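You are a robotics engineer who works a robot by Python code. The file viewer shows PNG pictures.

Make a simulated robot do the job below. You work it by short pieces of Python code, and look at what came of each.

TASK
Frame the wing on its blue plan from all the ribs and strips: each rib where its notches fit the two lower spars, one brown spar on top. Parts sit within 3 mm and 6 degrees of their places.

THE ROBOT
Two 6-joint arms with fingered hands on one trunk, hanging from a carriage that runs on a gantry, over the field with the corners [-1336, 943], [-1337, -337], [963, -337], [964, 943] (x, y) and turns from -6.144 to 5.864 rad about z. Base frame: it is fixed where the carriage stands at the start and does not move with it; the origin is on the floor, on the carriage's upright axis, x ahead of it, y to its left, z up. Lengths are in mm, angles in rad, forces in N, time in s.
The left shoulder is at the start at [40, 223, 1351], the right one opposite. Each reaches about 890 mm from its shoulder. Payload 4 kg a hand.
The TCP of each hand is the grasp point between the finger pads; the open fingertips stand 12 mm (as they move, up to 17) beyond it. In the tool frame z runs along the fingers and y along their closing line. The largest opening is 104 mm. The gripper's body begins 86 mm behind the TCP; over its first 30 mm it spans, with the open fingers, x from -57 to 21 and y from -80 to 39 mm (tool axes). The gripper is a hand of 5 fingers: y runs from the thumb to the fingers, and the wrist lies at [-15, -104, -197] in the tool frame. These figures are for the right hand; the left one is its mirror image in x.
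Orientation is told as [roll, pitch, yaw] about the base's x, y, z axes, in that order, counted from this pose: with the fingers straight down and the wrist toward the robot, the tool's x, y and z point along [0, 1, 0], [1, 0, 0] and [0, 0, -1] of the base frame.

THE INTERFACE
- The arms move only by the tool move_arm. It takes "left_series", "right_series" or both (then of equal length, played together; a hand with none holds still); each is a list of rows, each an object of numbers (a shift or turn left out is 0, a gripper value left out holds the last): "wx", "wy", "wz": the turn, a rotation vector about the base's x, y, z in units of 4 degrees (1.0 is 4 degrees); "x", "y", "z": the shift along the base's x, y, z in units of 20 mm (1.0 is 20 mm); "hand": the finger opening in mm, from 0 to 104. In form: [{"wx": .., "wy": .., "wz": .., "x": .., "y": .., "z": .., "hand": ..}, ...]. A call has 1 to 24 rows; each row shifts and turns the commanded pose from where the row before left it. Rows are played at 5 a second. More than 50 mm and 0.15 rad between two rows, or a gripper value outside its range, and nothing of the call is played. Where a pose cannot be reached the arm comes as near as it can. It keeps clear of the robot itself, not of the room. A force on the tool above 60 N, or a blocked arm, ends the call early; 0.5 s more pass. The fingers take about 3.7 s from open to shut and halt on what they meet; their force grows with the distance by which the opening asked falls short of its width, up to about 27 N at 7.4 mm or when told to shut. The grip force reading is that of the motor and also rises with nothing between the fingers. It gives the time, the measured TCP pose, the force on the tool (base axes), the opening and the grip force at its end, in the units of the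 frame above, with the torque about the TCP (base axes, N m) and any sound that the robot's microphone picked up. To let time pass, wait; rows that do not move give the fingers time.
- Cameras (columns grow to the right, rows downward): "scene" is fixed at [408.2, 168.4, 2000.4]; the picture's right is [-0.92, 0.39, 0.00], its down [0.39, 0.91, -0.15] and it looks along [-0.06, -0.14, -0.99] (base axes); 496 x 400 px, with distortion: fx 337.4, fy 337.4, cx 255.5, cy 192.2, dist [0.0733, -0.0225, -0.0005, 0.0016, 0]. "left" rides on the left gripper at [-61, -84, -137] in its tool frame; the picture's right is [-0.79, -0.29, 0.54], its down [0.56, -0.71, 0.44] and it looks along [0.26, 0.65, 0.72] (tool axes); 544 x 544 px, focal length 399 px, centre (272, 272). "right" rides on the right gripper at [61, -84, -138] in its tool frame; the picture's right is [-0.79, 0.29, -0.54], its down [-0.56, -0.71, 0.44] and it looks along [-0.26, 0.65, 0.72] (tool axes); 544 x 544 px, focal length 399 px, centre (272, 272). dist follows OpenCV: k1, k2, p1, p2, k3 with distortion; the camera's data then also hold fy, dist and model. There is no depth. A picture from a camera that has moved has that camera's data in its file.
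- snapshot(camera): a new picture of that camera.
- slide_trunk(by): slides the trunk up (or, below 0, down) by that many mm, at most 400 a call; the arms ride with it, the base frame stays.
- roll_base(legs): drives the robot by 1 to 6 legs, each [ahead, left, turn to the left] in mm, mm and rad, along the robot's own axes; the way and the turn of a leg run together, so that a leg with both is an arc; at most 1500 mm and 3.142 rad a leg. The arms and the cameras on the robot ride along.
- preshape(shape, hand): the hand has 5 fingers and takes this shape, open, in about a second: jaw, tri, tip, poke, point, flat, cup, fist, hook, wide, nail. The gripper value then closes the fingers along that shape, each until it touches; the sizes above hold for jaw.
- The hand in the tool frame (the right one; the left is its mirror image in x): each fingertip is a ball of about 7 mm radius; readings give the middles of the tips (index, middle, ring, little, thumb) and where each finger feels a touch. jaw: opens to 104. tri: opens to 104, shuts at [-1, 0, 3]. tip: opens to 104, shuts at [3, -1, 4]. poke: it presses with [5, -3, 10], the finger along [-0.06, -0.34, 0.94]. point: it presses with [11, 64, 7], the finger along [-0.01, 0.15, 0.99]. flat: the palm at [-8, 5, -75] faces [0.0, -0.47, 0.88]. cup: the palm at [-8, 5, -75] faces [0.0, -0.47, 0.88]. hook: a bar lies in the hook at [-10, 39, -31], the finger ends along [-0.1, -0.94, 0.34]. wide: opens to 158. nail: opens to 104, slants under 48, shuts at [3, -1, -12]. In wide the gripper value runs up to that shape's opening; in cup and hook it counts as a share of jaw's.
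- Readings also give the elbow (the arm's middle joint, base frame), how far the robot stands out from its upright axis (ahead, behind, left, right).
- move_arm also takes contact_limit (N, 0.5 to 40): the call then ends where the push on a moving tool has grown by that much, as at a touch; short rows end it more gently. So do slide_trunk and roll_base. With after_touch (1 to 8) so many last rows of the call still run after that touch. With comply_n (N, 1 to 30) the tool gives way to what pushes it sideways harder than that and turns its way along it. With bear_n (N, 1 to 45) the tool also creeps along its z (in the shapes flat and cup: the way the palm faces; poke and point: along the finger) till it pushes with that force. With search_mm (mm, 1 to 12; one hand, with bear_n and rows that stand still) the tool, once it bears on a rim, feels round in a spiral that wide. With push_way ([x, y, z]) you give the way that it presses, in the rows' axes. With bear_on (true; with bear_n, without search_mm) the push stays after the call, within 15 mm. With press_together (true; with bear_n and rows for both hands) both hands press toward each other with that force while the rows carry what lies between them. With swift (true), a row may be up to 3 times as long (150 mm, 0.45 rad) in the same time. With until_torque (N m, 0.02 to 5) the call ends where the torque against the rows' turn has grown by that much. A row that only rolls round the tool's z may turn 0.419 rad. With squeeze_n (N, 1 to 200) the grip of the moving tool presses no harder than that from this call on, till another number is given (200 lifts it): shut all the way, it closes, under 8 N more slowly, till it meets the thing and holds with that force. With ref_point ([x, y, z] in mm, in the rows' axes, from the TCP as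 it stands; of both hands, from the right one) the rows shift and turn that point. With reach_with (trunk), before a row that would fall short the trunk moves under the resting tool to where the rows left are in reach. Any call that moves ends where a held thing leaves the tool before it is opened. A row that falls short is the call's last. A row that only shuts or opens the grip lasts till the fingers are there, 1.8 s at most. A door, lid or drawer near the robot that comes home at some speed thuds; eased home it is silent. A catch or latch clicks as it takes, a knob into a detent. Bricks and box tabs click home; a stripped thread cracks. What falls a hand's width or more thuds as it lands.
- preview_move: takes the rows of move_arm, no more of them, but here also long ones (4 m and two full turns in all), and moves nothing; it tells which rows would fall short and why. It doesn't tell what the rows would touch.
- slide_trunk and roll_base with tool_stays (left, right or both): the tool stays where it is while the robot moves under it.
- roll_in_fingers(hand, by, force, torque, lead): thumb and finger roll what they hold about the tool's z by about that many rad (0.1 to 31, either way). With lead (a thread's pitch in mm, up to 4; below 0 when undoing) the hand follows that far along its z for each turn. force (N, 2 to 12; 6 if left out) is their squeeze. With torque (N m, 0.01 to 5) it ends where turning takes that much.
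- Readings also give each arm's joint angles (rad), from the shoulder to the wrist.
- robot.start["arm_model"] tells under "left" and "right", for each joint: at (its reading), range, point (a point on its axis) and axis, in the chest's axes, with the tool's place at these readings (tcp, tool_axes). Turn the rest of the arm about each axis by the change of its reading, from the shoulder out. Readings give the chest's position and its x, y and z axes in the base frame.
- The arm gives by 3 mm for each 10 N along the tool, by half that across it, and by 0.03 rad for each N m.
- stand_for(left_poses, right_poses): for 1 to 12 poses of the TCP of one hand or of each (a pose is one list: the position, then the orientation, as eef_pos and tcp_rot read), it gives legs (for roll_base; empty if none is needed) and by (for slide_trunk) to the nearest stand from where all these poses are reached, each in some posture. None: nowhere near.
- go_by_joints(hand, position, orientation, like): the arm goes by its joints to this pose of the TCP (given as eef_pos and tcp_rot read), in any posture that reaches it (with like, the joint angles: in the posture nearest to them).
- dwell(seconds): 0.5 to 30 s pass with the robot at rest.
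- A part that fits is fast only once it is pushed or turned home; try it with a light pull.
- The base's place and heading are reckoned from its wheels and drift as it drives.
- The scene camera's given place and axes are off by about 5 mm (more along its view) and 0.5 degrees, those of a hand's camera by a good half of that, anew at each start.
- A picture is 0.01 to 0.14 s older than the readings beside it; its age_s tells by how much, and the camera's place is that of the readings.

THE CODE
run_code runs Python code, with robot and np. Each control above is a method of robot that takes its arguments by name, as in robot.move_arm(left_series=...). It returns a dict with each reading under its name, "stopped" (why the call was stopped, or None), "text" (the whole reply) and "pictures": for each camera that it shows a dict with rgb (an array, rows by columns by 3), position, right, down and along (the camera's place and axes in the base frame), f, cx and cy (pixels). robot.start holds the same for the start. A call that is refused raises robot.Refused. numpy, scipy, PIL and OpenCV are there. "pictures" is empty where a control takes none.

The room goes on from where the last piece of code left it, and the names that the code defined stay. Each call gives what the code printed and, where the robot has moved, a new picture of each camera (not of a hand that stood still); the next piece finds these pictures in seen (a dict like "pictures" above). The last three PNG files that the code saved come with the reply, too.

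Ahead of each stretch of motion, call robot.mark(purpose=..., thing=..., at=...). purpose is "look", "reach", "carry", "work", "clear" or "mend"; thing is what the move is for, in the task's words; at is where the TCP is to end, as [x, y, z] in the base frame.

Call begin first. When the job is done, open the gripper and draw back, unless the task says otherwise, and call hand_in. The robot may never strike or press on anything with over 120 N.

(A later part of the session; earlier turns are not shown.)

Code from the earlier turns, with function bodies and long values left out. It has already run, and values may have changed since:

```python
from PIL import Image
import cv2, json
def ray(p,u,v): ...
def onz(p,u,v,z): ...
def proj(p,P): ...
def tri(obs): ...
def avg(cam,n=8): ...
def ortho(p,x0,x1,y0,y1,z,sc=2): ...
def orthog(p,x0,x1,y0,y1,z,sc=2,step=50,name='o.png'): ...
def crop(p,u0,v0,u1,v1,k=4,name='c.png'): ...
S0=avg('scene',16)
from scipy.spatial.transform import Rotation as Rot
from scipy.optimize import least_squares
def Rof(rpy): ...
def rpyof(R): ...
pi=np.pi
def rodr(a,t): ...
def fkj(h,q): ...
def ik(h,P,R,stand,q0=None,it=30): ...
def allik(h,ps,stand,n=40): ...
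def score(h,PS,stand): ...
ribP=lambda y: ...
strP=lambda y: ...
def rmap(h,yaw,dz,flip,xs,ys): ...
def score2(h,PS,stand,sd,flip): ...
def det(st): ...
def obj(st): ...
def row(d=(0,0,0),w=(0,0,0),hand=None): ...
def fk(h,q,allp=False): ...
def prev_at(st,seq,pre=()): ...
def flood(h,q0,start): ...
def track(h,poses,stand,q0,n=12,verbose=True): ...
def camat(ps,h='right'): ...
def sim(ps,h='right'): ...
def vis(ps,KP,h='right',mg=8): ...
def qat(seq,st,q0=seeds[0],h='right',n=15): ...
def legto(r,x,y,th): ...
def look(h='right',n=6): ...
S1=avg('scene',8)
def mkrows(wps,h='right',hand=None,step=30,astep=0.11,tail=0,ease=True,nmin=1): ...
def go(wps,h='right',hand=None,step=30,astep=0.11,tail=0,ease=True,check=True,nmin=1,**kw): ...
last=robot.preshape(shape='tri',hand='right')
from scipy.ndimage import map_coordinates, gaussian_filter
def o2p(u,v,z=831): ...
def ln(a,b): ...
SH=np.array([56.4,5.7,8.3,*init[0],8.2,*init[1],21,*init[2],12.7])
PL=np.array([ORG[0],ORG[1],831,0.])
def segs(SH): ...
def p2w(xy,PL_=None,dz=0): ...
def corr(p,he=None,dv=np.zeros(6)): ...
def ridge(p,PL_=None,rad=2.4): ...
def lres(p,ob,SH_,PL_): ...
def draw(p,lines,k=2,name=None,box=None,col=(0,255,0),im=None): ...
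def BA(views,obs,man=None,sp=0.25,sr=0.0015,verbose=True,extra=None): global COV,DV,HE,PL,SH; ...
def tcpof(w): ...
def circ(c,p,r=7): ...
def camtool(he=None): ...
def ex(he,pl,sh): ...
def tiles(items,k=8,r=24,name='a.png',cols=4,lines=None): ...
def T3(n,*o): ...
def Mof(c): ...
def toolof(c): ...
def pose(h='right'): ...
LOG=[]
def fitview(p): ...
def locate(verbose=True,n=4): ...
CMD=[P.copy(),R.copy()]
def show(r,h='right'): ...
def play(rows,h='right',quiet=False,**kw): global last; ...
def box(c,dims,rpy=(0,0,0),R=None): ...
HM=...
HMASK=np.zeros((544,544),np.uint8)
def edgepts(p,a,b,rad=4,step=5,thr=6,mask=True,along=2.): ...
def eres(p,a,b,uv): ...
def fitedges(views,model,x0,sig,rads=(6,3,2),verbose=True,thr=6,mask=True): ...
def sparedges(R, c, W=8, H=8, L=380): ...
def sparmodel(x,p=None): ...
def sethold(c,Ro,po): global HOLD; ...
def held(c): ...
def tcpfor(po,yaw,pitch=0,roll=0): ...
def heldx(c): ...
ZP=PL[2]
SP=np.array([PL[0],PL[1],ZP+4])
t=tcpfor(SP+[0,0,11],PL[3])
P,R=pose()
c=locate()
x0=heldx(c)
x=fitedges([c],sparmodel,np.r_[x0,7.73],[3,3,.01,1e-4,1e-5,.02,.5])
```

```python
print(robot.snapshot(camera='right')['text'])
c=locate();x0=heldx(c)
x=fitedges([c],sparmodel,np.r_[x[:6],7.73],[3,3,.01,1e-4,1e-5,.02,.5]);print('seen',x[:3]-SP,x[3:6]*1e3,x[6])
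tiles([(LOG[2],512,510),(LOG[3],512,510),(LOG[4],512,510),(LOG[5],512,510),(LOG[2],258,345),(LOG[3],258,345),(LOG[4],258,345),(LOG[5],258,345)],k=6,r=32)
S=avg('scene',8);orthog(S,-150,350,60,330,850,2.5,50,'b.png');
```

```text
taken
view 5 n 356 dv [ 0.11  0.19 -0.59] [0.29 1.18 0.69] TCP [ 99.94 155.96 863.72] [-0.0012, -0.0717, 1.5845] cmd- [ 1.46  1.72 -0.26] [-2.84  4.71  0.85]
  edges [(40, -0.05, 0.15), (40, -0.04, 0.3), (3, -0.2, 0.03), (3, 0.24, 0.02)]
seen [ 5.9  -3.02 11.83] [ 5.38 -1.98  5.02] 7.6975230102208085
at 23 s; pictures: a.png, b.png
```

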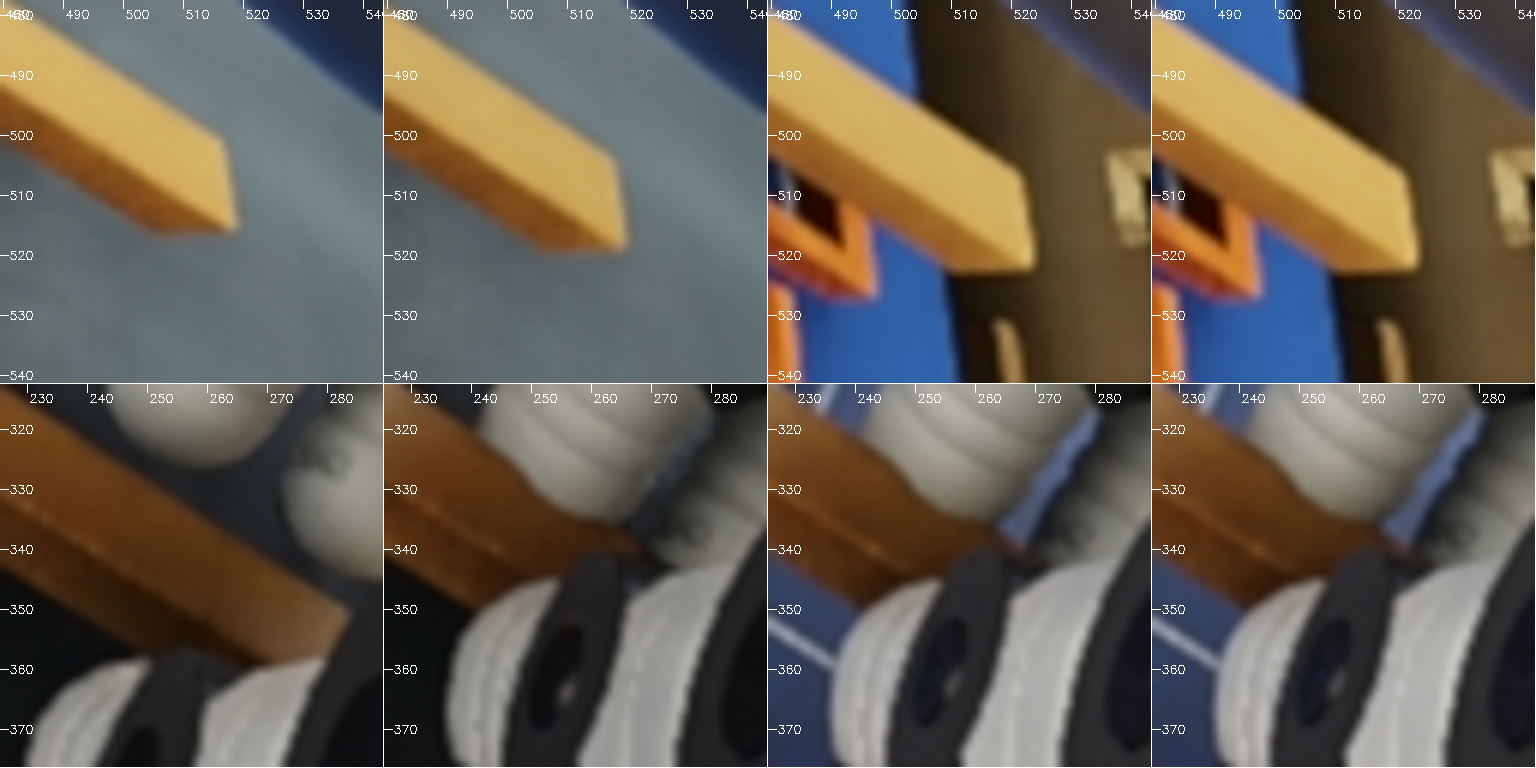

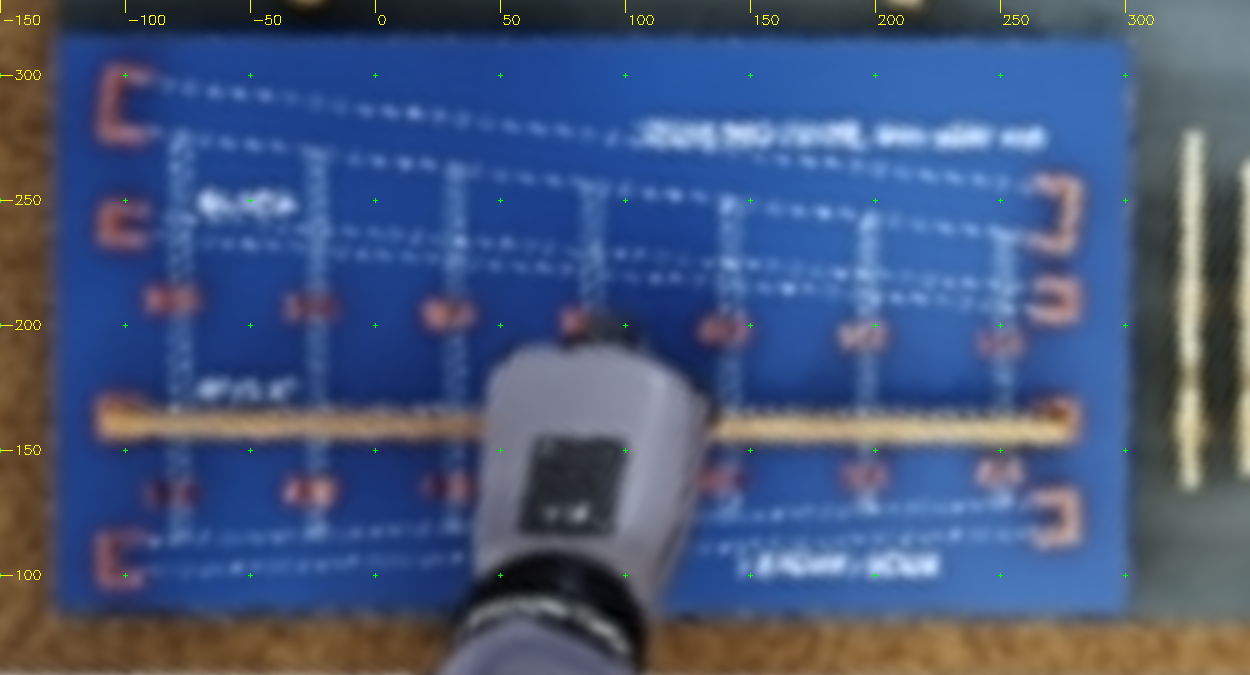

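```python
def lin(rgb):return (np.asarray(rgb,float)/255)**2.2
def bandpts(p,a,b,fn,rad=10,step=12,al=6,okfn=None):
    # centre of a band (a..b) across its length, from the scalar picture fn
    a=np.array(a,float);b=np.array(b,float);L=np.linalg.norm(b-a);d=(b-a)/L;n=np.cross([0,0,1],d);n/=np.linalg.norm(n);out=[]
    o=np.linspace(-rad,rad,41);aa=np.linspace(-al,al,13)
    for t in np.arange(al,L-al+.1,step):
        X=a+d*t;G=(X+o[:,None,None]*n+aa[None,:,None]*d).reshape(-1,3);uv=proj(p,G)
        pr=map_coordinates(fn,[uv[:,1],uv[:,0]],order=1).reshape(41,13).mean(1)
        if okfn is not None and map_coordinates(okfn.astype(float),[uv[:,1],uv[:,0]],order=0).min()<.5:continue
        k=pr.argmax();base=np.linspace(pr[:3].mean(),pr[-3:].mean(),41);w=pr-base;pk=w.max()
        if pk<=0:continue
        w=np.clip(w-.25*pk,0,None);out.append((*proj(p,X+n*(w*o).sum()/w.sum())[0],pk,t,(w*o).sum()/w.sum()))
    return np.array(out).reshape(-1,5)
for p in (S0,S1,S):p['raw']={k:np.array(robot.start['pictures']['scene'][k]) for k in('position','right','down','along')}
def und(p,uv):
    K=np.array([[p['f'],0,p['cx']],[0,p['f'],p['cy']],[0,0,1]])
    return cv2.undistortPoints(np.ascontiguousarray(uv[:,None,:2],float),K,np.array(p['dist'],float),P=K)[:,0] if len(uv) else uv[:,:2]
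SG=segs(SH);mid=(SG[0::2]+SG[1::2])/2
LN=[(p2w(mid[0]),11),(p2w(mid[1]),11),(p2w(SG[4]),8),(p2w(SG[5]),8),(p2w(mid[3]),13)]+[(p2w(m),10) for m in mid[4:]]
HS=np.zeros(6)
for it in range(3):
    ob=[]
    for p in (S0,S1):
        q=corr(p,HS);rgb=p['rgb'].astype(float);ok=(rgb[...,2]-rgb[...,0]>45)
        for (a,b),rad in LN:
            u=bandpts(q,a,b,lin(rgb)[...,0],rad,okfn=ok);u=u[u[:,2]>0.02]
            if len(u):ob.append((a,b,und(p,u)))
    def f(h):
        q=corr(S0,h);e=np.concatenate([eres(q,a,b,u) for a,b,u in ob])/0.1
        return np.r_[h[:3]/6,h[3:]/0.01,np.sign(e)*np.sqrt(2*np.log1p(e*e/2))]
    s=least_squares(f,HS,x_scale=[5,5,5,.01,.01,.01]);HS=s.x
q=corr(S0,HS);print(HS[:3],HS[3:]*1e3,[(len(u),round(float(np.median(eres(q,a,b,u))),2),round(float(np.std(eres(q,a,b,u))),2)) for a,b,u in ob])
def scene(n=6):
    p=avg('scene',n);p['raw']=S0['raw'];return corr(p,HS)
Sc=corr(S,HS)
uv=proj(Sc,[0,190,ZP])[0];blue=lin(Sc['rgb'][int(uv[1]),int(uv[0])]);NB=np.cross(blue,[1,1,1.1]);NB/=np.linalg.norm(NB);NB*=np.sign(NB[0]);print(blue,NB)
Ro=Rot.from_euler('xyz',x[3:6]).as_matrix()
for nm,fn in(('nb',lin(Sc['rgb'])@NB),('r-g',lin(Sc['rgb'])@[1,-1,0]),('r',lin(Sc['rgb'])[...,0]),('r-b',lin(Sc['rgb'])@[1,0,-1])):
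    u=bandpts(Sc,SP+[-172,0,14],SP+[172,0,14],fn,13);u=u[u[:,2]>.5*np.median(u[:,2])];u=u[np.abs(u[:,3]-175)>55];print(nm,np.polyfit(u[:,3]-172,u[:,4],1)*[1e3,1],u[:,4])
q=corr(S0,HS);u=bandpts(q,[-90,340.4,847],[270,340.4,847],lin(q['rgb'])[...,0],12);print(u[:,4])
```

```text
[10.81 -4.44 -1.64] [ -2.84 -11.55  -2.77] [(25, -0.09, 0.29), (24, -0.07, 0.44), (28, 0.09, 0.13), (23, -0.11, 0.56), (24, -0.05, 1.48), (6, -0.09, 0.19), (6, -0.04, 0.09), (7, 0.01, 0.11), (7, -0.02, 0.16), (6, 0.03, 0.07), (5, 0.06, 0.04), (3, -0.06, 0.07), (22, -0.02, 0.32), (20, -0.07, 0.49), (22, 0.08, 0.14), (15, -0.11, 0.37), (23, 0.02, 1.49), (6, -0.09, 0.18), (6, -0.02, 0.1), (7, 0.04, 0.12), (7, -0.01, 0.15), (6, 0.03, 0.07), (5, 0.06, 0.05)]
[0.01 0.04 0.2 ] [ 0.64 -0.76  0.11]
nb [-3.15 -3.06] [-2.57 -2.44 -2.06 -2.65 -2.59 -2.66 -2.9  -3.18 -3.2  -3.03 -3.47 -3.16
 -3.43 -3.48 -3.29 -3.41 -3.49 -3.48 -3.32]
r-g [-3.27 -2.99] [-2.48 -2.38 -2.   -2.53 -2.46 -2.63 -2.85 -3.03 -3.09 -2.98 -3.34 -3.12
 -3.26 -3.36 -3.27 -3.35 -3.4  -3.39 -3.42]
r [-2.38 -3.16] [-2.6  -2.79 -3.27 -3.46 -3.11 -2.77 -2.92 -2.89 -2.81 -2.18 -3.11 -3.13
 -3.28 -3.45 -3.34 -3.39 -3.7  -3.73 -3.79]
r-b [-3.68 -2.81] [-2.28 -2.2  -1.74 -2.15 -2.08 -2.52 -2.7  -2.73 -2.85 -2.91 -3.12 -3.03
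 -3.02 -3.15 -3.23 -3.27 -3.22 -3.2  -3.41]
[ 0.63  0.08  0.08  0.51 -0.09 -0.89 -0.09  0.56  0.21  0.36  0.92  0.89
  0.71  0.64  0.81  0.99  0.94  0.88  0.94  0.93  0.93  0.87  1.01  1.03
  1.    1.08  0.9   1.13  0.68  0.64]
at 23 s; pictures: none, as the robot has not moved
```

```python
def refit(c,edges,x6=(7.72,),s6=(.3,),sx=0.15,verbose=True,thr=6):
    # the held part may turn about the grip point; it hardly slides
    Ro,po=c['R']@HOLD0[0],c['P']+c['R']@HOLD0[1];g=c['P']+c['R']@[-1,0,3.5]
    def ps(x):
        D=Rot.from_rotvec(x[3:6]).as_matrix();return D@Ro,g+x[:3]+D@(po-g)
    x=fitedges([c],lambda x,p:edges(*ps(x),*x[6:]),np.r_[np.zeros(6),x6],np.r_[sx,.2,.2,.03,.03,.03,s6],rads=(9,5,3,2),verbose=verbose,thr=thr)
    R1,p1=ps(x);sethold(c,R1,p1)
    if verbose:print('  in-hand shift',x[:3],x[3:6]*1e3,x[6:])
    return R1,p1
def scenecheck(R1,p1,top=3,fn=None,S_=None):
    Sc=S_ or scene();f=lin(Sc['rgb'])@NB if fn is None else fn(Sc['rgb'])
    u=bandpts(Sc,p1+R1@[-172,0,top],p1+R1@[172,0,top],f,13);u=u[u[:,2]>.5*np.median(u[:,2])];u=u[np.abs(u[:,3]-185)>65]
    k=np.polyfit(u[:,3]-172,u[:,4],1);print('  scene: dyaw %.1f mrad, dy %.2f'%(k[0]*1e3,k[1]),len(u),'sd %.2f'%np.std(u[:,4]-np.polyval(k,u[:,3]-172)));return Sc
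def rep(R1,p1,T,yaw):
    e=Rot.from_matrix(rodr([0,0,1],-yaw)@R1).as_euler('xyz');print('  off',rodr([0,0,1],-yaw)@(p1-T),'rpy',e*1e3)
HOLD0=HOLD
sp8=lambda R,c,w:sparedges(R,c,w,w)
R1,p1=refit(c,sp8);rep(R1,p1,SP,PL[3]);scenecheck(R1,p1)
go(tcpfor(SP+[0,0,8],PL[3]),step=2.5,tail=1)
c=locate();R1,p1=refit(c,sp8);rep(R1,p1,SP,PL[3]);scenecheck(R1,p1);
```

```text
edges [(40, -0.0, 0.07), (41, 0.02, 0.24), (3, -0.19, 0.03), (3, 0.19, 0.02)]
  in-hand shift [-0.01 -0.1  -0.1 ] [ -3.16 -12.23  -9.21] [7.7]
  off [ 2.19 -2.86 11.59] rpy [  2.21 -14.21  -2.97]
  scene: dyaw 1.1 mrad, dy -0.21 17 sd 0.22
t 23.8 stop None P [97.7, 161.0, 859.2] [0.012, -0.067, 1.583] F [-0.2, -0.1, 0.0] T [-0.02, 0.01, 0.02] open 2.3 grip 9.9
    ['right_touch: [[6.8, 3.9, 4.0], [-10.0, 4.7, 3.1], -, -, [-0.2, -4.2, 3.1]]']
view 6 n 336 dv [-0.18 -0.31 -0.6 ] [1.34 0.87 2.16] TCP [ 98.72 160.09 859.45] [0.0104, -0.0657, 1.5834] cmd- [0.56 0.5  0.26] [1.19 7.36 4.09]
  edges [(40, -0.0, 0.07), (41, 0.03, 0.2), (3, 0.03, 0.04), (3, -0.13, 0.21)]
  in-hand shift [-0.01 -0.1  -0.09] [  0.25 -12.09  -9.01] [7.7]
  off [0.92 1.23 7.45] rpy [-0.5  -2.46 -3.11]
  scene: dyaw 1.9 mrad, dy -0.00 17 sd 0.16
at 24 s; pictures: scene, right
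```

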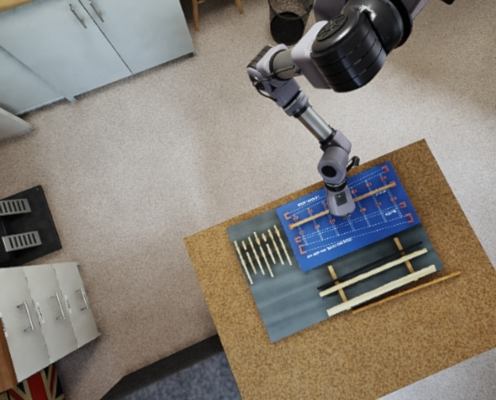

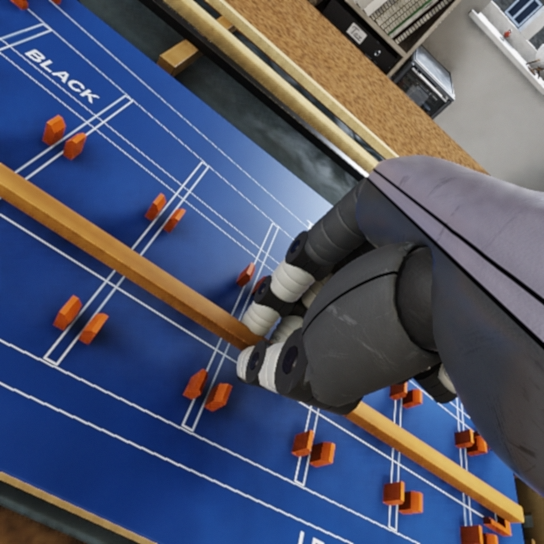

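```python
go([tcpfor(SP+[0,0,6],PL[3]-.001),tcpfor(SP+[0,0,1.6],PL[3]-.001)],step=1.7,ease=False,tail=1,contact_limit=4)
c=locate();R1,p1=refit(c,sp8);rep(R1,p1,SP,PL[3]);scenecheck(R1,p1);
crop(c,420,430,544,544,7,'a.png');
```

```text
t 25.3 stop stopped in row 5 (right hand): the force on the tool changed by as much as was asked; the commanded pose now lies on the row's line, as far along as the tool got P [96.6, 159.6, 855.4] [0.02, -0.068, 1.585] F [-0.7, -0.6, -0.1] T [-0.05, 0.0, -0.01] open 2.4 grip 10.3
    ['right_touch: [[6.1, 3.9, 4.2], [-10.0, 3.7, 3.7], -, -, [1.0, -4.1, 4.3]]', "stopped in row 5 (right hand): the force on the tool changed by as much as was asked; the commanded pose now lies on the row's line, as far along as the tool got"]
view 7 n 337 dv [ 0.44 -0.53 -0.89] [0.16 1.75 1.82] TCP [ 97.28 159.8  856.25] [0.0187, -0.0694, 1.5834] cmd- [ 1.1  -0.43 -2.42] [-1.87  1.48  5.65]
  edges [(38, 0.04, 0.15), (39, -0.03, 0.16), (2, 0.8, 0.65)]
  in-hand shift [ 0.04 -1.26 -0.73] [-76.63  59.25  48.34] [9.44]
  off [-0.6  -0.97  4.57] rpy [-72.12  79.33  51.24]
  scene: dyaw -55.3 mrad, dy 1.26 15 sd 0.24
at 25 s; pictures: scene, right, a.png
```

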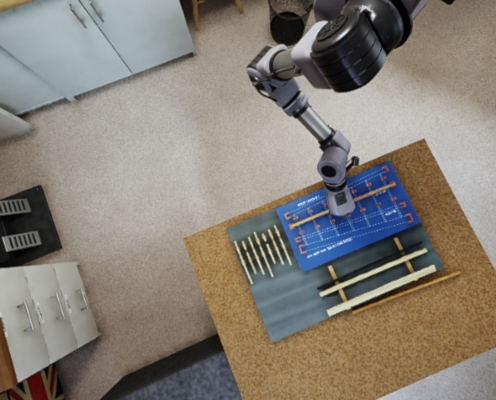

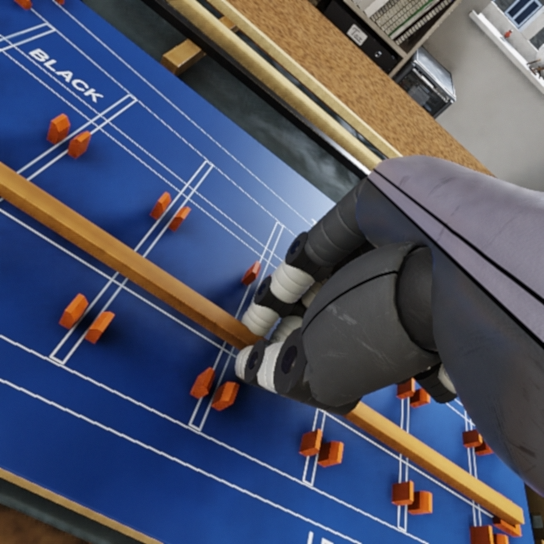

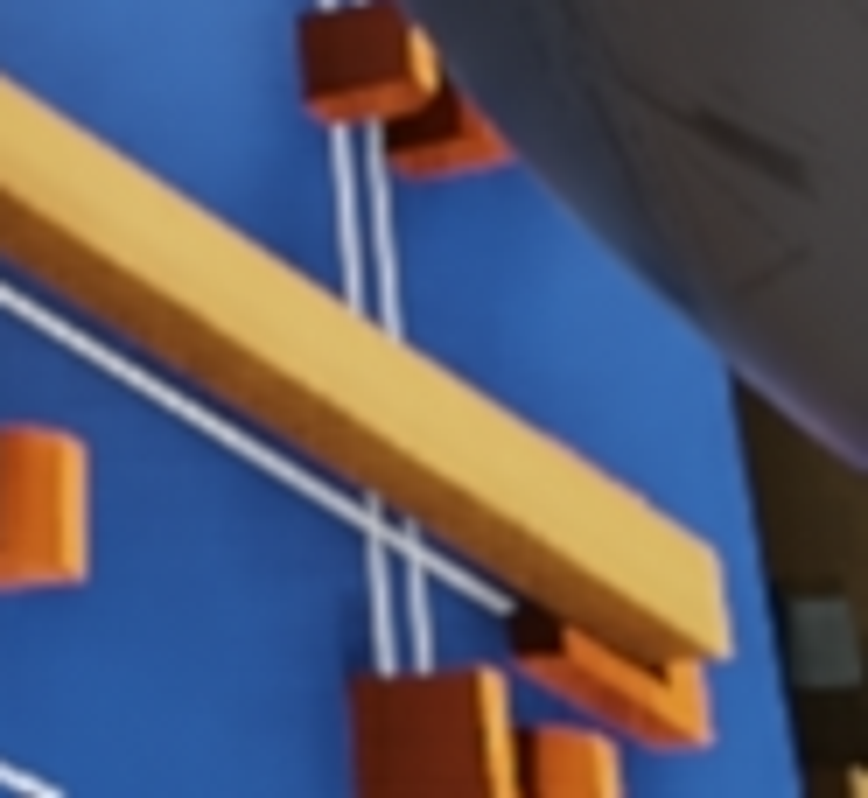

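```python
def refit(c,edges,x6=(7.7,),s6=(.1,),sx=0.15,verbose=True,thr=6,rads=(3,2,1.5)):
    global XH
    Ro,po=c['R']@HOLD0[0],c['P']+c['R']@HOLD0[1];g=c['P']+c['R']@[-1,0,3.5]
    def ps(x):
        D=Rot.from_rotvec(c['R']@x[3:6]).as_matrix();return D@Ro,g+c['R']@x[:3]+D@(po-g)
    x=fitedges([c],lambda x,p:edges(*ps(x),*x[6:]),np.r_[0,0,0,XH[3:6],x6],np.r_[sx,.2,.2,.02,.02,.02,s6],rads=rads,verbose=verbose,thr=thr)
    R1,p1=ps(x);sethold(c,R1,p1);XH=x[:6]
    if verbose:print('  in-hand shift',x[:3],x[3:6]*1e3,x[6:])
    return R1,p1
XH=np.r_[0,0,0,c['R'].T@[0,-.012,-.009]]
R1,p1=refit(c,sp8);rep(R1,p1,SP,PL[3]);Sc=scenecheck(R1,p1);print(last['right_fingertips'])
a=draw(c,box(p1,(380,7.7,7.7),R=R1),9,None,(464,464,544,544));a=draw(c,box(SP,(380,8,8),(0,0,PL[3])),9,None,(464,464,544,544),(255,0,255),a)
b=np.hstack([draw(q,[],6,None,(180,300,300,420)) for q in (LOG[-2],c)])
Image.fromarray(a).save('a.png');Image.fromarray(b).save('b.png')
a=orthog(Sc,-130,-50,130,190,850,8,10,'c.png');b=orthog(Sc,225,305,130,190,850,8,10,'c.png');q=corr(S1,HS);a2=orthog(q,-130,-50,130,190,850,8,10,'c.png');b2=orthog(corr(S0,HS),225,305,130,190,850,8,10,'c.png')
Image.fromarray(np.vstack([np.hstack([a,b]),np.hstack([a2,b2])])).save('c.png')
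```

```text
edges [(40, 0.03, 0.11), (40, 0.0, 0.24), (3, 0.1, 0.03), (3, -0.1, 0.15)]
  in-hand shift [ 0.01 -0.22  0.16] [  5.63 -12.38  11.54] [7.68]
  off [-0.56  0.88  4.27] rpy [-2.8   6.3  -5.82]
  scene: dyaw -0.8 mrad, dy -0.28 17 sd 0.17
[[5.3, 9.1, 4.1], [-10.1, 8.9, 3.6], [-26.1, -3.4, -66.4], [-43.4, -7.3, -71.5], [0.9, -8.8, 3.1]]
at 25 s; pictures: a.png, b.png, c.png
```

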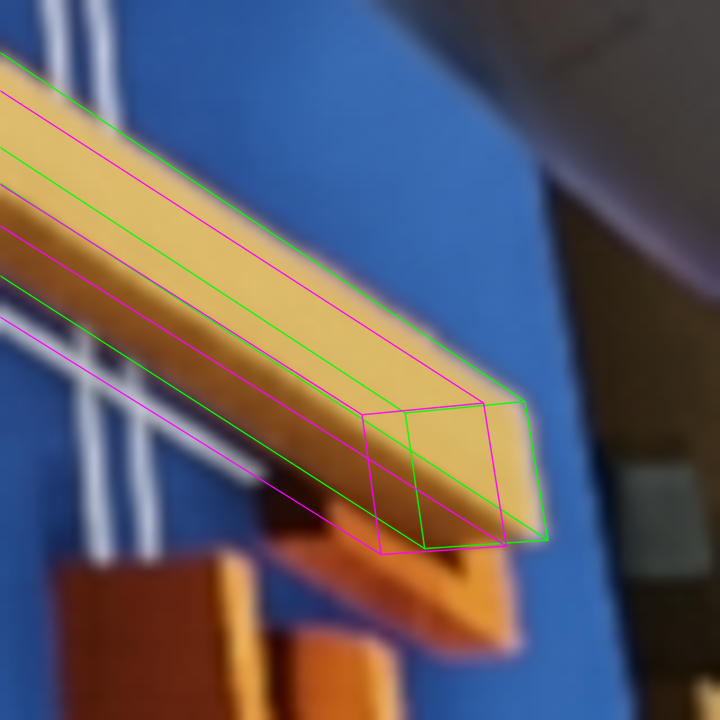

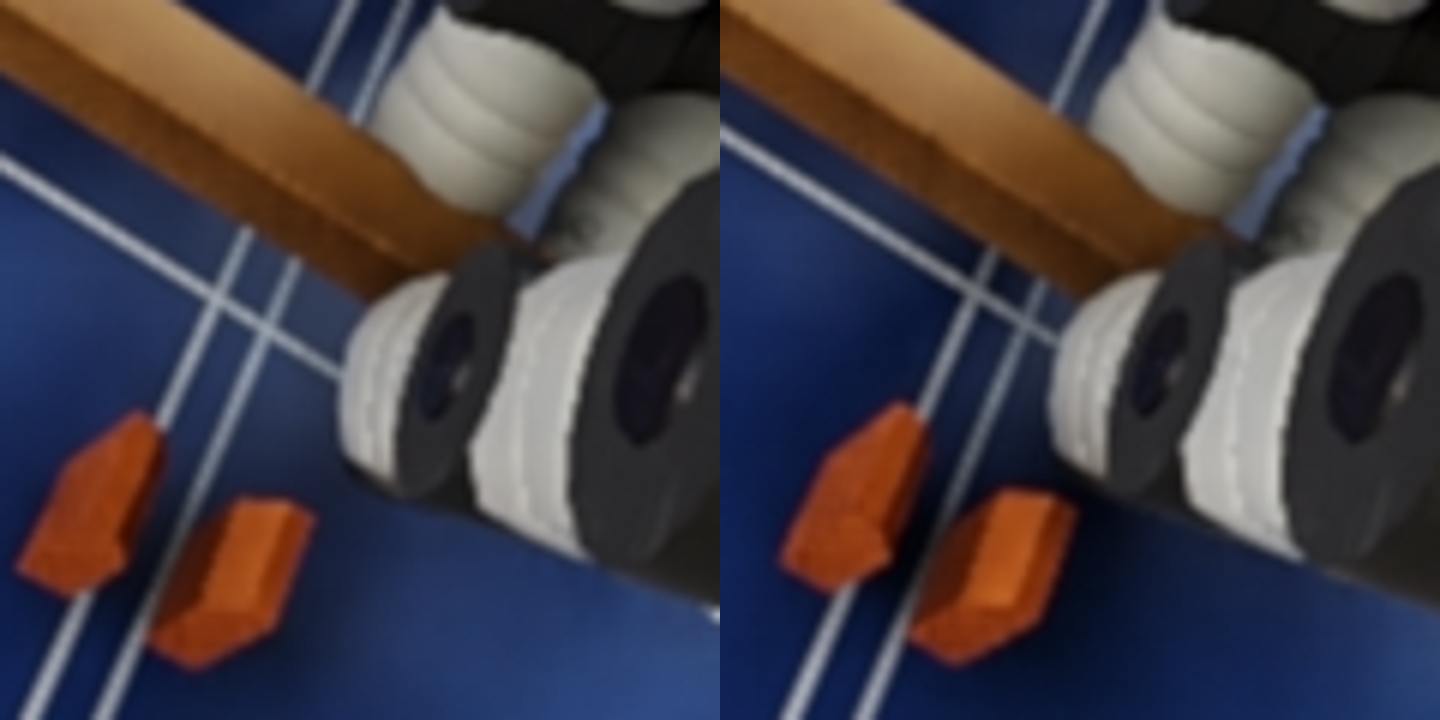

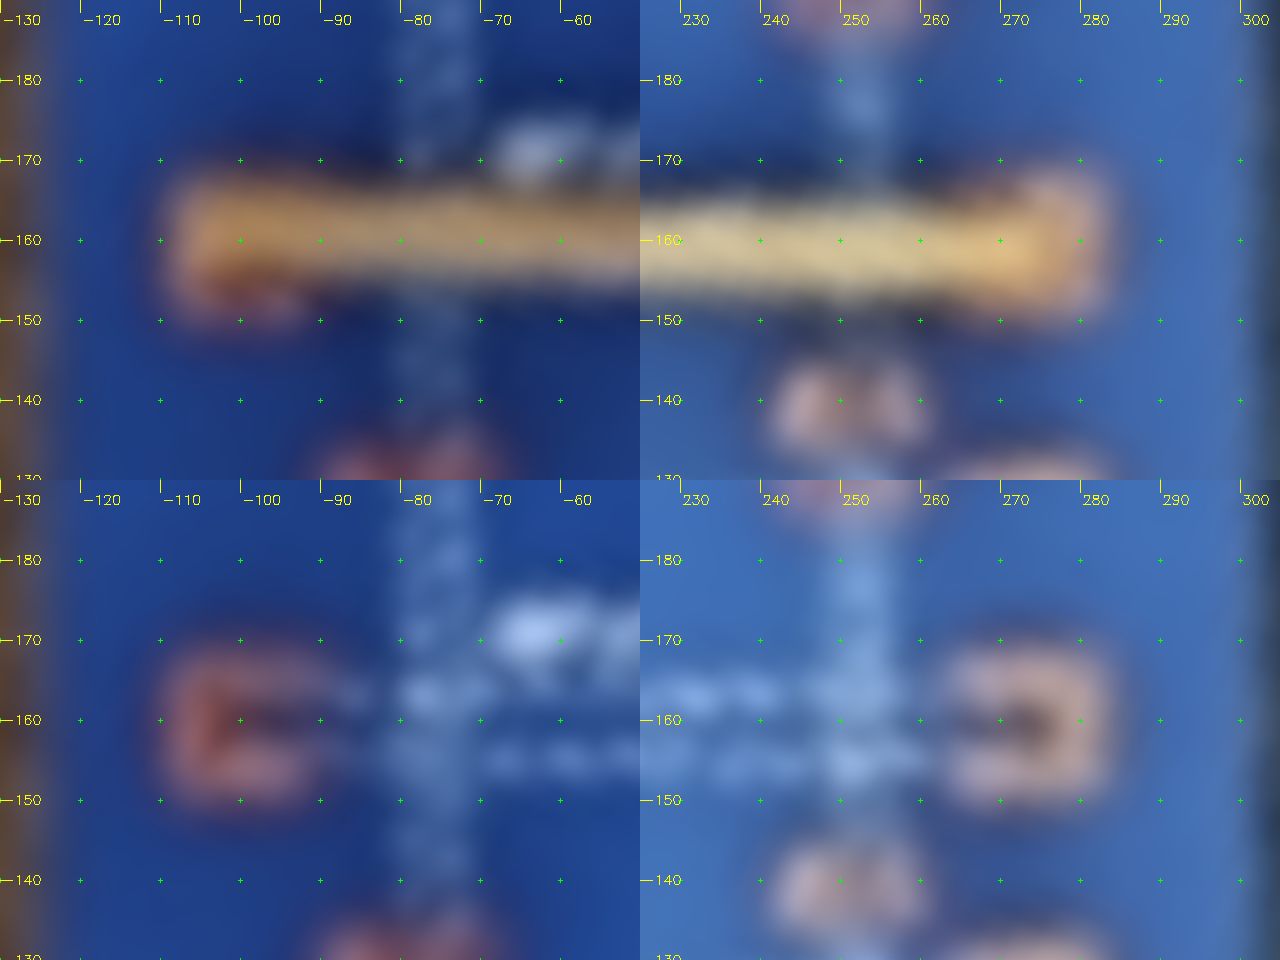

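```python
CMD[0][2]=c['P'][2]
go(tcpfor(SP+[0,0.15,4.0],PL[3]+0.0005,0.002),step=2,ease=False,tail=2)
c=locate();R1,p1=refit(c,sp8);rep(R1,p1,SP,PL[3]);scenecheck(R1,p1);print(last['right_fingertips'])
```

```text
t 26.1 stop None P [96.6, 159.4, 855.3] [0.018, -0.073, 1.59] F [-1.3, 0.2, 1.9] T [-0.01, 0.05, 0.0] open 2.4 grip 9.8
    ['left_mean force: [-0.15, -0.25, 0.13]', 'right_mean force: [-0.53, 0.01, 2.39]', 'right_touch: [[6.1, 4.3, 4.6], [-9.9, 3.9, 3.1], -, -, [0.8, -5.5, 5.2]]']
view 8 n 335 dv [-0.34 -0.8  -0.56] [ 0.69  1.71 -0.2 ] TCP [ 97.32 159.62 856.17] [0.0179, -0.0756, 1.5904] cmd- [ 1.6  -0.92 -0.15] [-5.35 -2.15  5.03]
  edges [(40, 0.01, 0.09), (39, -0.0, 0.2), (3, 0.05, 0.03), (2, -0.15, 0.18)]
  in-hand shift [ 0.   -0.14  0.09] [  9.45 -11.4   17.69] [7.68]
  off [-0.52  0.8   4.28] rpy [-0.46  6.94 -4.91]
  scene: dyaw -1.1 mrad, dy -0.14 17 sd 0.18
[[5.3, 9.1, 4.1], [-10.1, 8.9, 3.6], [-26.1, -3.4, -66.4], [-43.4, -7.3, -71.5], [0.9, -8.8, 3.1]]
at 26 s; pictures: scene
```

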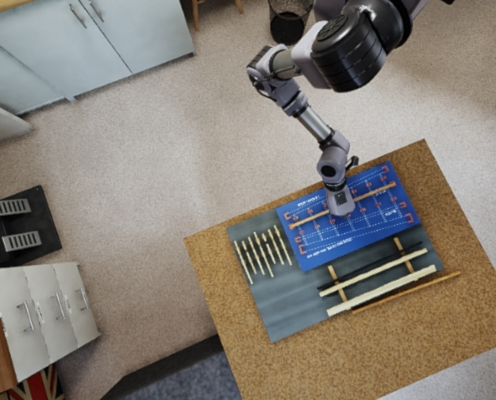

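```python
play([row((0,0,1.6),(0,-0.003,0)),row((0,-0.3,0)),row()])
c=locate();R1,p1=refit(c,sp8);rep(R1,p1,SP,PL[3]);scenecheck(R1,p1);
```

```text
t 26.7 stop None P [97.6, 157.8, 858.4] [0.012, -0.069, 1.589] F [0.9, 0.0, 0.1] T [0.01, 0.01, -0.01] open 2.4 grip 9.8
    ['right_touch: [[5.6, 4.6, 5.3], [-10.1, 3.7, 2.6], -, -, [1.4, -3.8, 2.4]]']
view 9 n 322 dv [ 0.11  0.82 -1.11] [2.51 1.82 1.17] TCP [ 98.21 157.86 857.11] [0.0107, -0.0712, 1.59] cmd- [0.71 0.53 0.52] [-1.07  2.18  5.89]
  edges [(38, 0.0, 0.06), (40, -0.0, 0.44), (3, 0.31, 0.09), (3, -0.64, 0.18)]
  in-hand shift [ 0.02 -0.22  0.17] [ 15.58 -12.66  25.76] [7.7]
  off [ 0.41 -0.95  5.02] rpy [-10.88  -1.25 -13.9 ]
  scene: dyaw 0.4 mrad, dy -0.25 17 sd 0.21
at 27 s; pictures: scene
```

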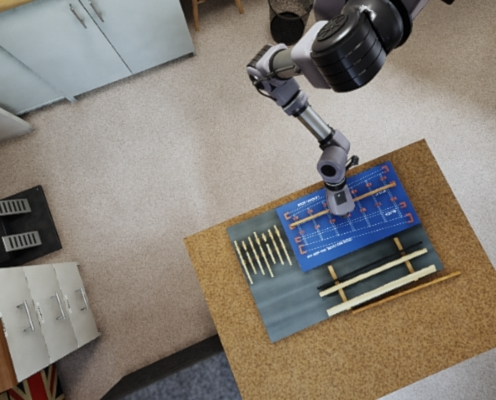

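```python
play([row((0,0,2.0)),row((-0.2,0.5,0),(0,0,0.010)),row(),row()])
c=locate();R1,p1=refit(c,sp8);rep(R1,p1,SP,PL[3]);scenecheck(R1,p1);
```

```text
t 27.6 stop None P [97.9, 159.7, 859.8] [0.01, -0.07, 1.601] F [-0.2, 0.1, 0.1] T [0.01, 0.02, -0.01] open 2.4 grip 9.8
    ['left_mean force: [0.06, 0.47, 0.39]', 'right_mean force: [-0.74, -0.52, -0.27]', 'right_touch: [[6.0, 4.4, 4.0], [-10.1, 3.7, 2.9], -, -, [0.2, -4.8, 3.4]]']
view 10 n 345 dv [-0.08 -0.76 -1.43] [-0.24  2.13 -0.03] TCP [ 98.51 158.97 859.61] [0.0099, -0.072, 1.5995] cmd- [ 0.21 -0.07  0.02] [-1.92  2.94  6.5 ]
  edges [(41, 0.0, 0.07), (40, 0.02, 0.18), (3, -0.05, 0.07), (3, 0.11, 0.28)]
  in-hand shift [ 0.01 -0.24  0.17] [ 16.91 -22.23  30.33] [7.69]
  off [0.72 0.1  7.4 ] rpy [-11.18 -11.31  -9.67]
  scene: dyaw -0.0 mrad, dy -0.35 17 sd 0.20
at 28 s; pictures: scene
```

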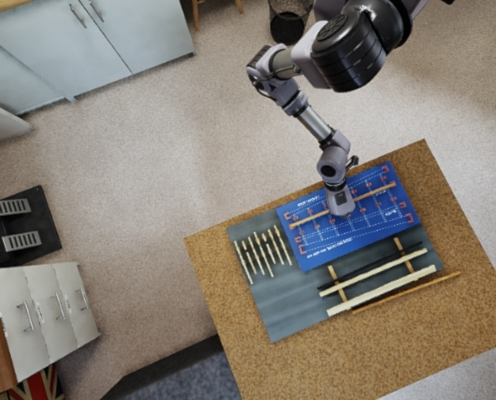

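```python
for q in LOG[3:]:print(q['r']['clock'],q['r']['right_fingertips'],q['r'].get('right_touch'))
def flow(a,b,box):
    u0,v0,u1,v1=box;A=cv2.cvtColor(a['rgb'],cv2.COLOR_RGB2GRAY).astype(np.float32);B=cv2.cvtColor(b['rgb'],cv2.COLOR_RGB2GRAY).astype(np.float32)
    W=np.array([[1,0,u0],[0,1,v0]],np.float32);cc,W=cv2.findTransformECC(A[v0:v1,u0:u1],B,W,cv2.MOTION_TRANSLATION);return W[:,2]-[u0,v0]
for q in LOG[4:]:print(flow(LOG[3],q,(252,290,278,318)),flow(LOG[3],q,(279,310,298,330)),flow(LOG[3],q,(242,352,275,378)))
tiles([(LOG[i],275,335) for i in (6,8,10)],k=4,r=60,cols=3)
```

```text
19.1 [[5.3, 9.1, 4.1], [-10.1, 8.9, 3.6], [-26.0, -7.9, -59.3], [-42.5, -8.9, -66.6], [-0.1, -9.5, 3.5]] [[5.9, 4.2, 3.5], [-9.3, 4.1, 2.9], None, None, [-0.5, -4.0, 3.1]]
22.8 [[5.3, 9.1, 4.1], [-10.1, 8.9, 3.6], [-26.1, -3.4, -66.4], [-43.4, -7.3, -71.5], [-0.1, -9.5, 3.5]] [[5.7, 4.0, 4.5], [-10.1, 4.2, 3.0], None, None, [0.3, -3.6, 2.5]]
22.8 [[5.3, 9.1, 4.1], [-10.1, 8.9, 3.6], [-26.1, -3.4, -66.4], [-43.4, -7.3, -71.5], [-0.1, -9.5, 3.5]] [[5.7, 4.0, 4.5], [-10.1, 4.2, 3.0], None, None, [0.3, -3.6, 2.5]]
23.8 [[5.3, 9.1, 4.1], [-10.1, 8.9, 3.6], [-26.1, -3.4, -66.4], [-43.4, -7.3, -71.5], [-0.1, -9.5, 3.5]] [[6.8, 3.9, 4.0], [-10.0, 4.7, 3.1], None, None, [-0.2, -4.2, 3.1]]
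25.3 [[5.3, 9.1, 4.1], [-10.1, 8.9, 3.6], [-26.1, -3.4, -66.4], [-43.4, -7.3, -71.5], [0.9, -8.8, 3.1]] [[6.1, 3.9, 4.2], [-10.0, 3.7, 3.7], None, None, [1.0, -4.1, 4.3]]
26.1 [[5.3, 9.1, 4.1], [-10.1, 8.9, 3.6], [-26.1, -3.4, -66.4], [-43.4, -7.3, -71.5], [0.9, -8.8, 3.1]] [[6.1, 4.3, 4.6], [-9.9, 3.9, 3.1], None, None, [0.8, -5.5, 5.2]]
26.7 [[5.3, 9.1, 4.1], [-10.1, 8.9, 3.6], [-26.1, -3.4, -66.4], [-43.4, -7.3, -71.5], [0.9, -8.8, 3.1]] [[5.6, 4.6, 5.3], [-10.1, 3.7, 2.6], None, None, [1.4, -3.8, 2.4]]
27.6 [[5.3, 9.1, 4.1], [-10.1, 8.9, 3.6], [-26.1, -3.4, -66.4], [-43.4, -7.3, -71.5], [0.4, -8.5, 2.1]] [[6.0, 4.4, 4.0], [-10.1, 3.7, 2.9], None, None, [0.2, -4.8, 3.4]]
[-0.13 -0.06] [ 0.45 -0.07] [-0.15 -0.42]
[-0.14 -0.05] [ 0.44 -0.08] [-0.12 -0.43]
[0.06 0.12] [ 0.52 -0.12] [-0.15 -0.46]
[-0.53  0.72] [-0.14  0.01] [-1.38 -1.09]
[-0.45  0.66] [ 0.05 -0.04] [-1.52 -1.42]
[-0.39  0.8 ] [-0.03  0.1 ] [-1.52 -1.3 ]
[-0.49  0.76] [-0.09  0.41] [-0.93 -0.48]
at 28 s; pictures: a.png
```

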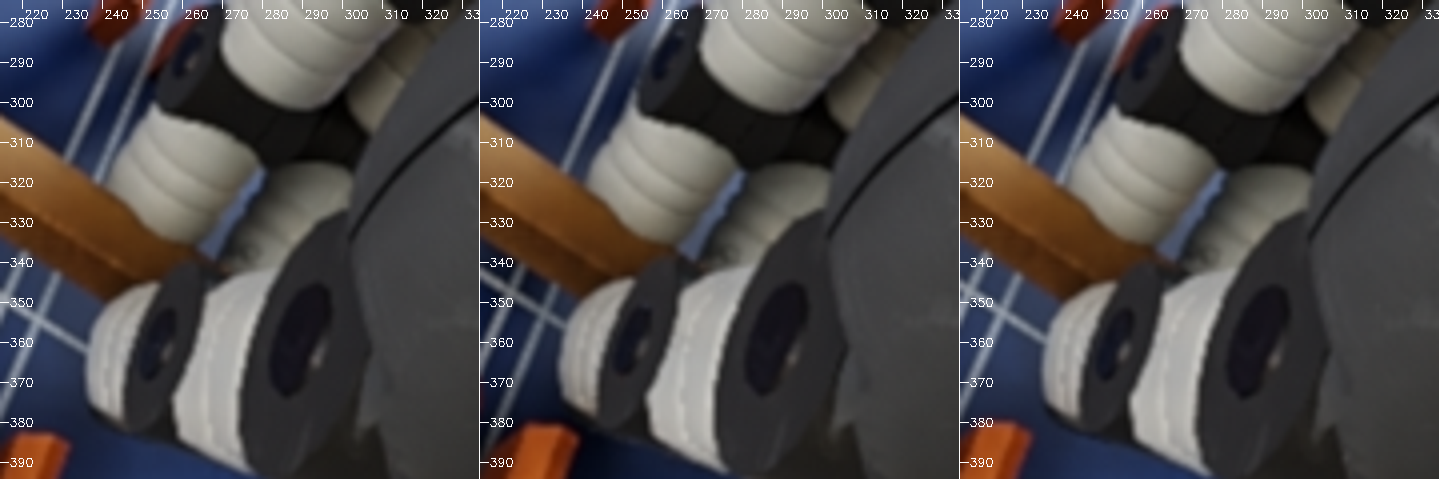

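```python
go(tcpfor(SP+[0,0.15,7.4],PL[3],0.002,-0.011),step=2,ease=False,tail=2)
c=locate();R1,p1=refit(c,sp8);rep(R1,p1,SP,PL[3]);scenecheck(R1,p1);
```

```text
t 28.5 stop None P [96.1, 158.8, 858.5] [0.025, -0.071, 1.608] F [-0.2, -0.6, -0.3] T [-0.01, -0.03, -0.03] open 2.4 grip 9.8
    ['left_mean force: [-0.06, -0.06, 0.43]', 'right_mean force: [0.16, -0.16, -0.45]', 'right_touch: [[5.5, 4.9, 4.0], [-9.8, 4.4, 3.0], -, -, [-0.3, -4.7, 3.1]]']
view 11 n 341 dv [ 0.2  -0.34 -1.  ] [1.29 2.03 0.19] TCP [ 97.21 159.1  859.38] [0.0231, -0.0728, 1.6092] cmd- [ 0.86 -0.04  0.1 ] [-1.98  3.05  5.53]
  edges [(41, 0.0, 0.07), (41, 0.04, 0.16), (3, 0.15, 0.02), (3, -0.25, 0.05)]
  in-hand shift [ 0.01 -0.24  0.17] [ 21.71 -26.21  27.91] [7.68]
  off [-0.64  0.07  7.27] rpy [-15.56  -2.36   3.22]
  scene: dyaw 0.8 mrad, dy -0.20 17 sd 0.20
at 28 s; pictures: scene
```

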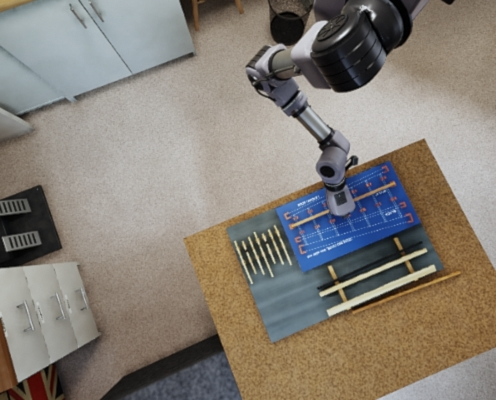

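```python
play([row((0.4,0,-1.2),(0,0,-0.002)),row((0,0,-1.4)),row(),row()])
c=locate();R1,p1=refit(c,sp8);rep(R1,p1,SP,PL[3]);scenecheck(R1,p1);
```

```text
t 29.3 stop None P [95.2, 159.7, 858.4] [0.025, -0.071, 1.608] F [-0.1, 1.2, -1.3] T [-0.03, 0.05, -0.02] open 2.4 grip 10.3
    ['left_mean force: [0.07, -0.42, 0.44]', 'right_mean force: [-0.08, 0.14, 0.24]', 'right_touch: [[5.4, 4.2, 4.0], [-10.0, 3.4, 2.5], -, -, [-0.2, -4.2, 3.5]]']
view 12 n 341 dv [ 0.19  0.13 -0.79] [1.06 1.07 1.77] TCP [ 97.23 159.29 857.34] [0.023, -0.0732, 1.609] cmd- [ 1.24 -0.23 -0.46] [-2.4   3.04  3.68]
  edges [(41, 0.01, 0.16), (41, 0.02, 0.16), (3, 0.3, 0.04), (3, -0.43, 0.12)]
  in-hand shift [ 0.   -0.24  0.15] [ 26.8  -27.36  28.51] [7.68]
  off [-0.61  0.27  5.23] rpy [-20.2   -3.59   2.47]
  scene: dyaw 1.9 mrad, dy -0.14 17 sd 0.18
at 29 s; pictures: scene
```

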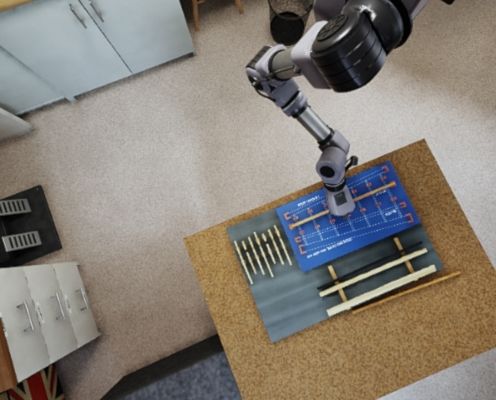

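```python
play([row((-0.3,-0.15,-0.2),(0,-0.011,0)),row()],quiet=True)
robot.mark(purpose='clear',thing='brown spar',at=[97,159,885])
play([row(hand=14),row(hand=14)])
c=locate()
x=fitedges([c],sparmodel,np.r_[SP,0,0,PL[3],7.7],[3,3,.01,1e-4,1e-5,.02,.2],rads=(4,2,1.5));print('seen',x[:3]-SP,x[3:6]*1e3,x[6])
scenecheck(rodr([0,0,1],PL[3]),SP)
draw(c,box(SP,(380,8,8),(0,0,PL[3])),2,'a.png');
```

```text
t 31.3 stop None P [94.8, 160.2, 858.4] [0.016, -0.068, 1.612] F [-0.5, 1.0, -0.1] T [-0.02, 0.0, -0.03] open 13.6 grip 0.1
    ['left_mean force: [0.05, -0.12, 0.12]', 'right_mean force: [0.55, 0.44, -0.05]', 'right_touch: [-, -, -, -, [4.1, -22.0, 2.2]]']
view 13 n 304 dv [-1.1   0.29  0.01] [-0.19  1.5   1.76] TCP [ 96.83 159.77 857.34] [0.0152, -0.0697, 1.6097] cmd- [ 1.35 -0.86 -0.66] [0.74 0.01 3.55]
  edges [(41, 0.01, 0.19), (41, 0.04, 0.17), (3, -0.03, 0.04), (1, 1.29, 0.0)]
seen [ 0.32  0.22 -0.  ] [ 0.    0.   -1.18] 7.592315282098518
  scene: dyaw -0.5 mrad, dy -0.25 17 sd 0.17
at 31 s; pictures: scene, right, a.png
```

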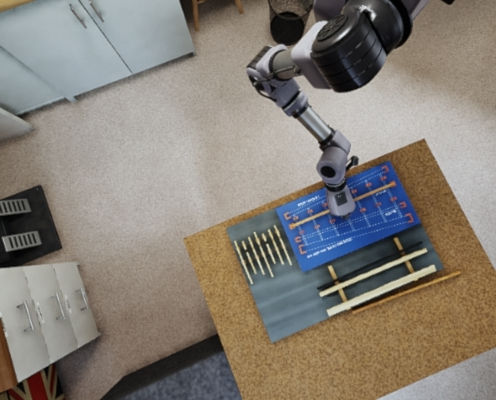

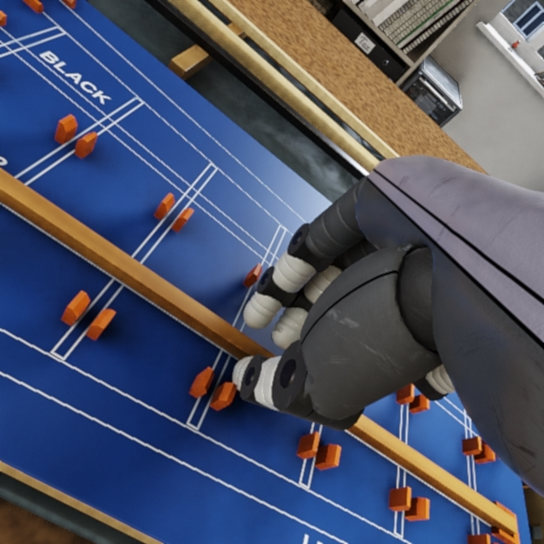

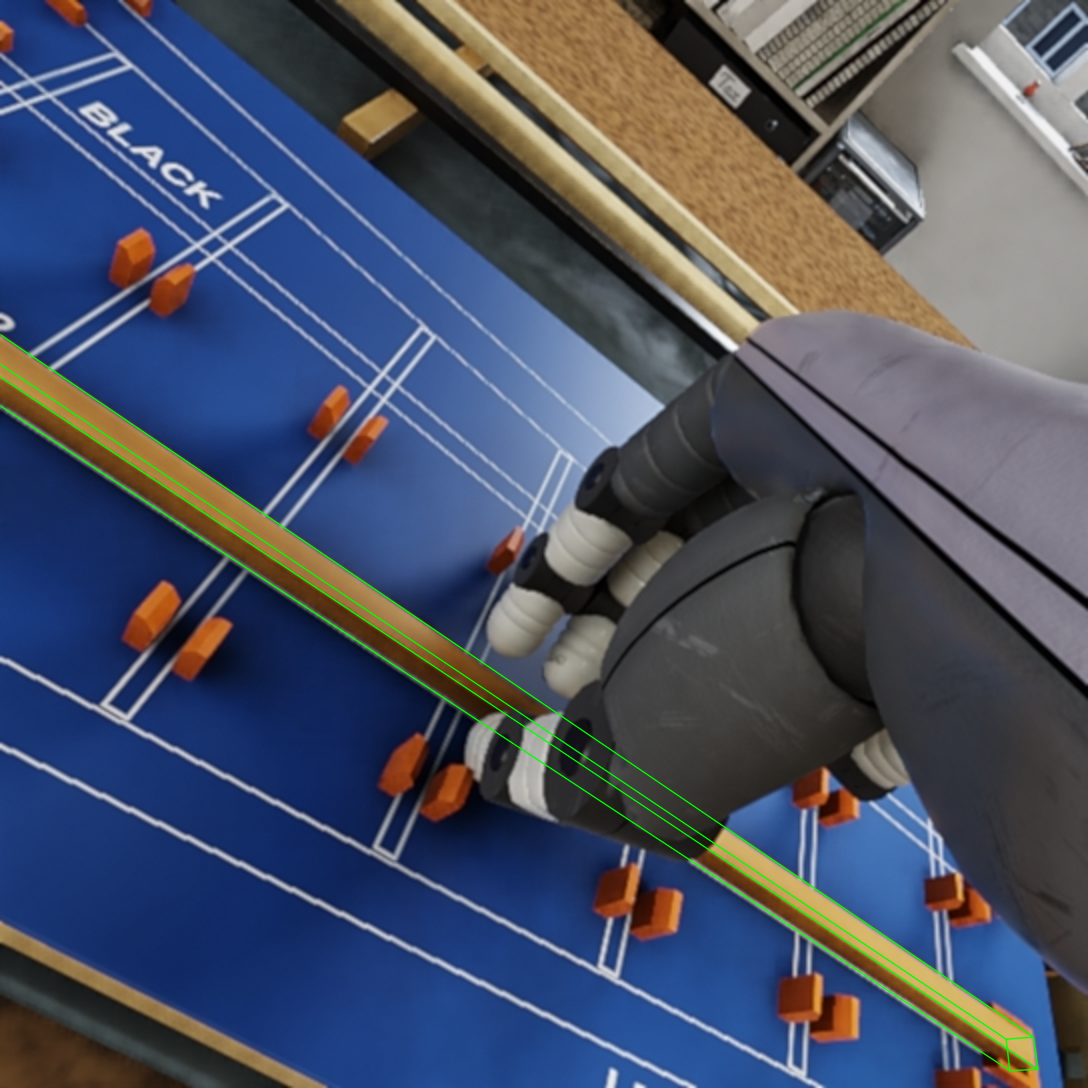

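```python
P,R=pose()
go([P+[1,0.5,20]],step=10,ease=False,quiet=True)
robot.mark(purpose='reach',thing='black spar',at=[100,367.7,850.8])
go([P+[1,25,36],(100,345,890,0,-0.02,pi/2),(100,367.7,878,0,-0.02,pi/2),(100,367.7,868,0,-0.02,pi/2)],step=26,tail=1)
c=locate()
def seestrip(c,x0,**kw):
    x=fitedges([c],sparmodel,x0,[2,2,.01,1e-4,1e-5,.02,.2],**kw);print('  strip',x[:3],x[5]*1e3,x[6]);return x
x=seestrip(c,[90,369,845,0,0,0,7.7],rads=(4,3,2),thr=3)
draw(c,sparmodel(x),2,'a.png');
```

```text
t 34.9 stop None P [101.0, 366.4, 869.4] [-0.002, -0.02, 1.569] F [0.1, 0.2, -0.5] T [0.01, -0.02, 0.01] open 13.2 grip 0.0
view 14 n 0 dv [0. 0. 0.] [0. 0. 0.] TCP [102.6  366.02 868.8 ] [-0.0022, -0.0218, 1.5697] cmd- [-0.52  0.09 -0.22] [0.59 1.43 2.45]
  edges [(38, 0.05, 0.38), (13, -0.23, 0.75)]
  strip [ 90.03 366.8  845.  ] 15.31569913528642 7.313310034636112
at 35 s; pictures: scene, right, a.png
```

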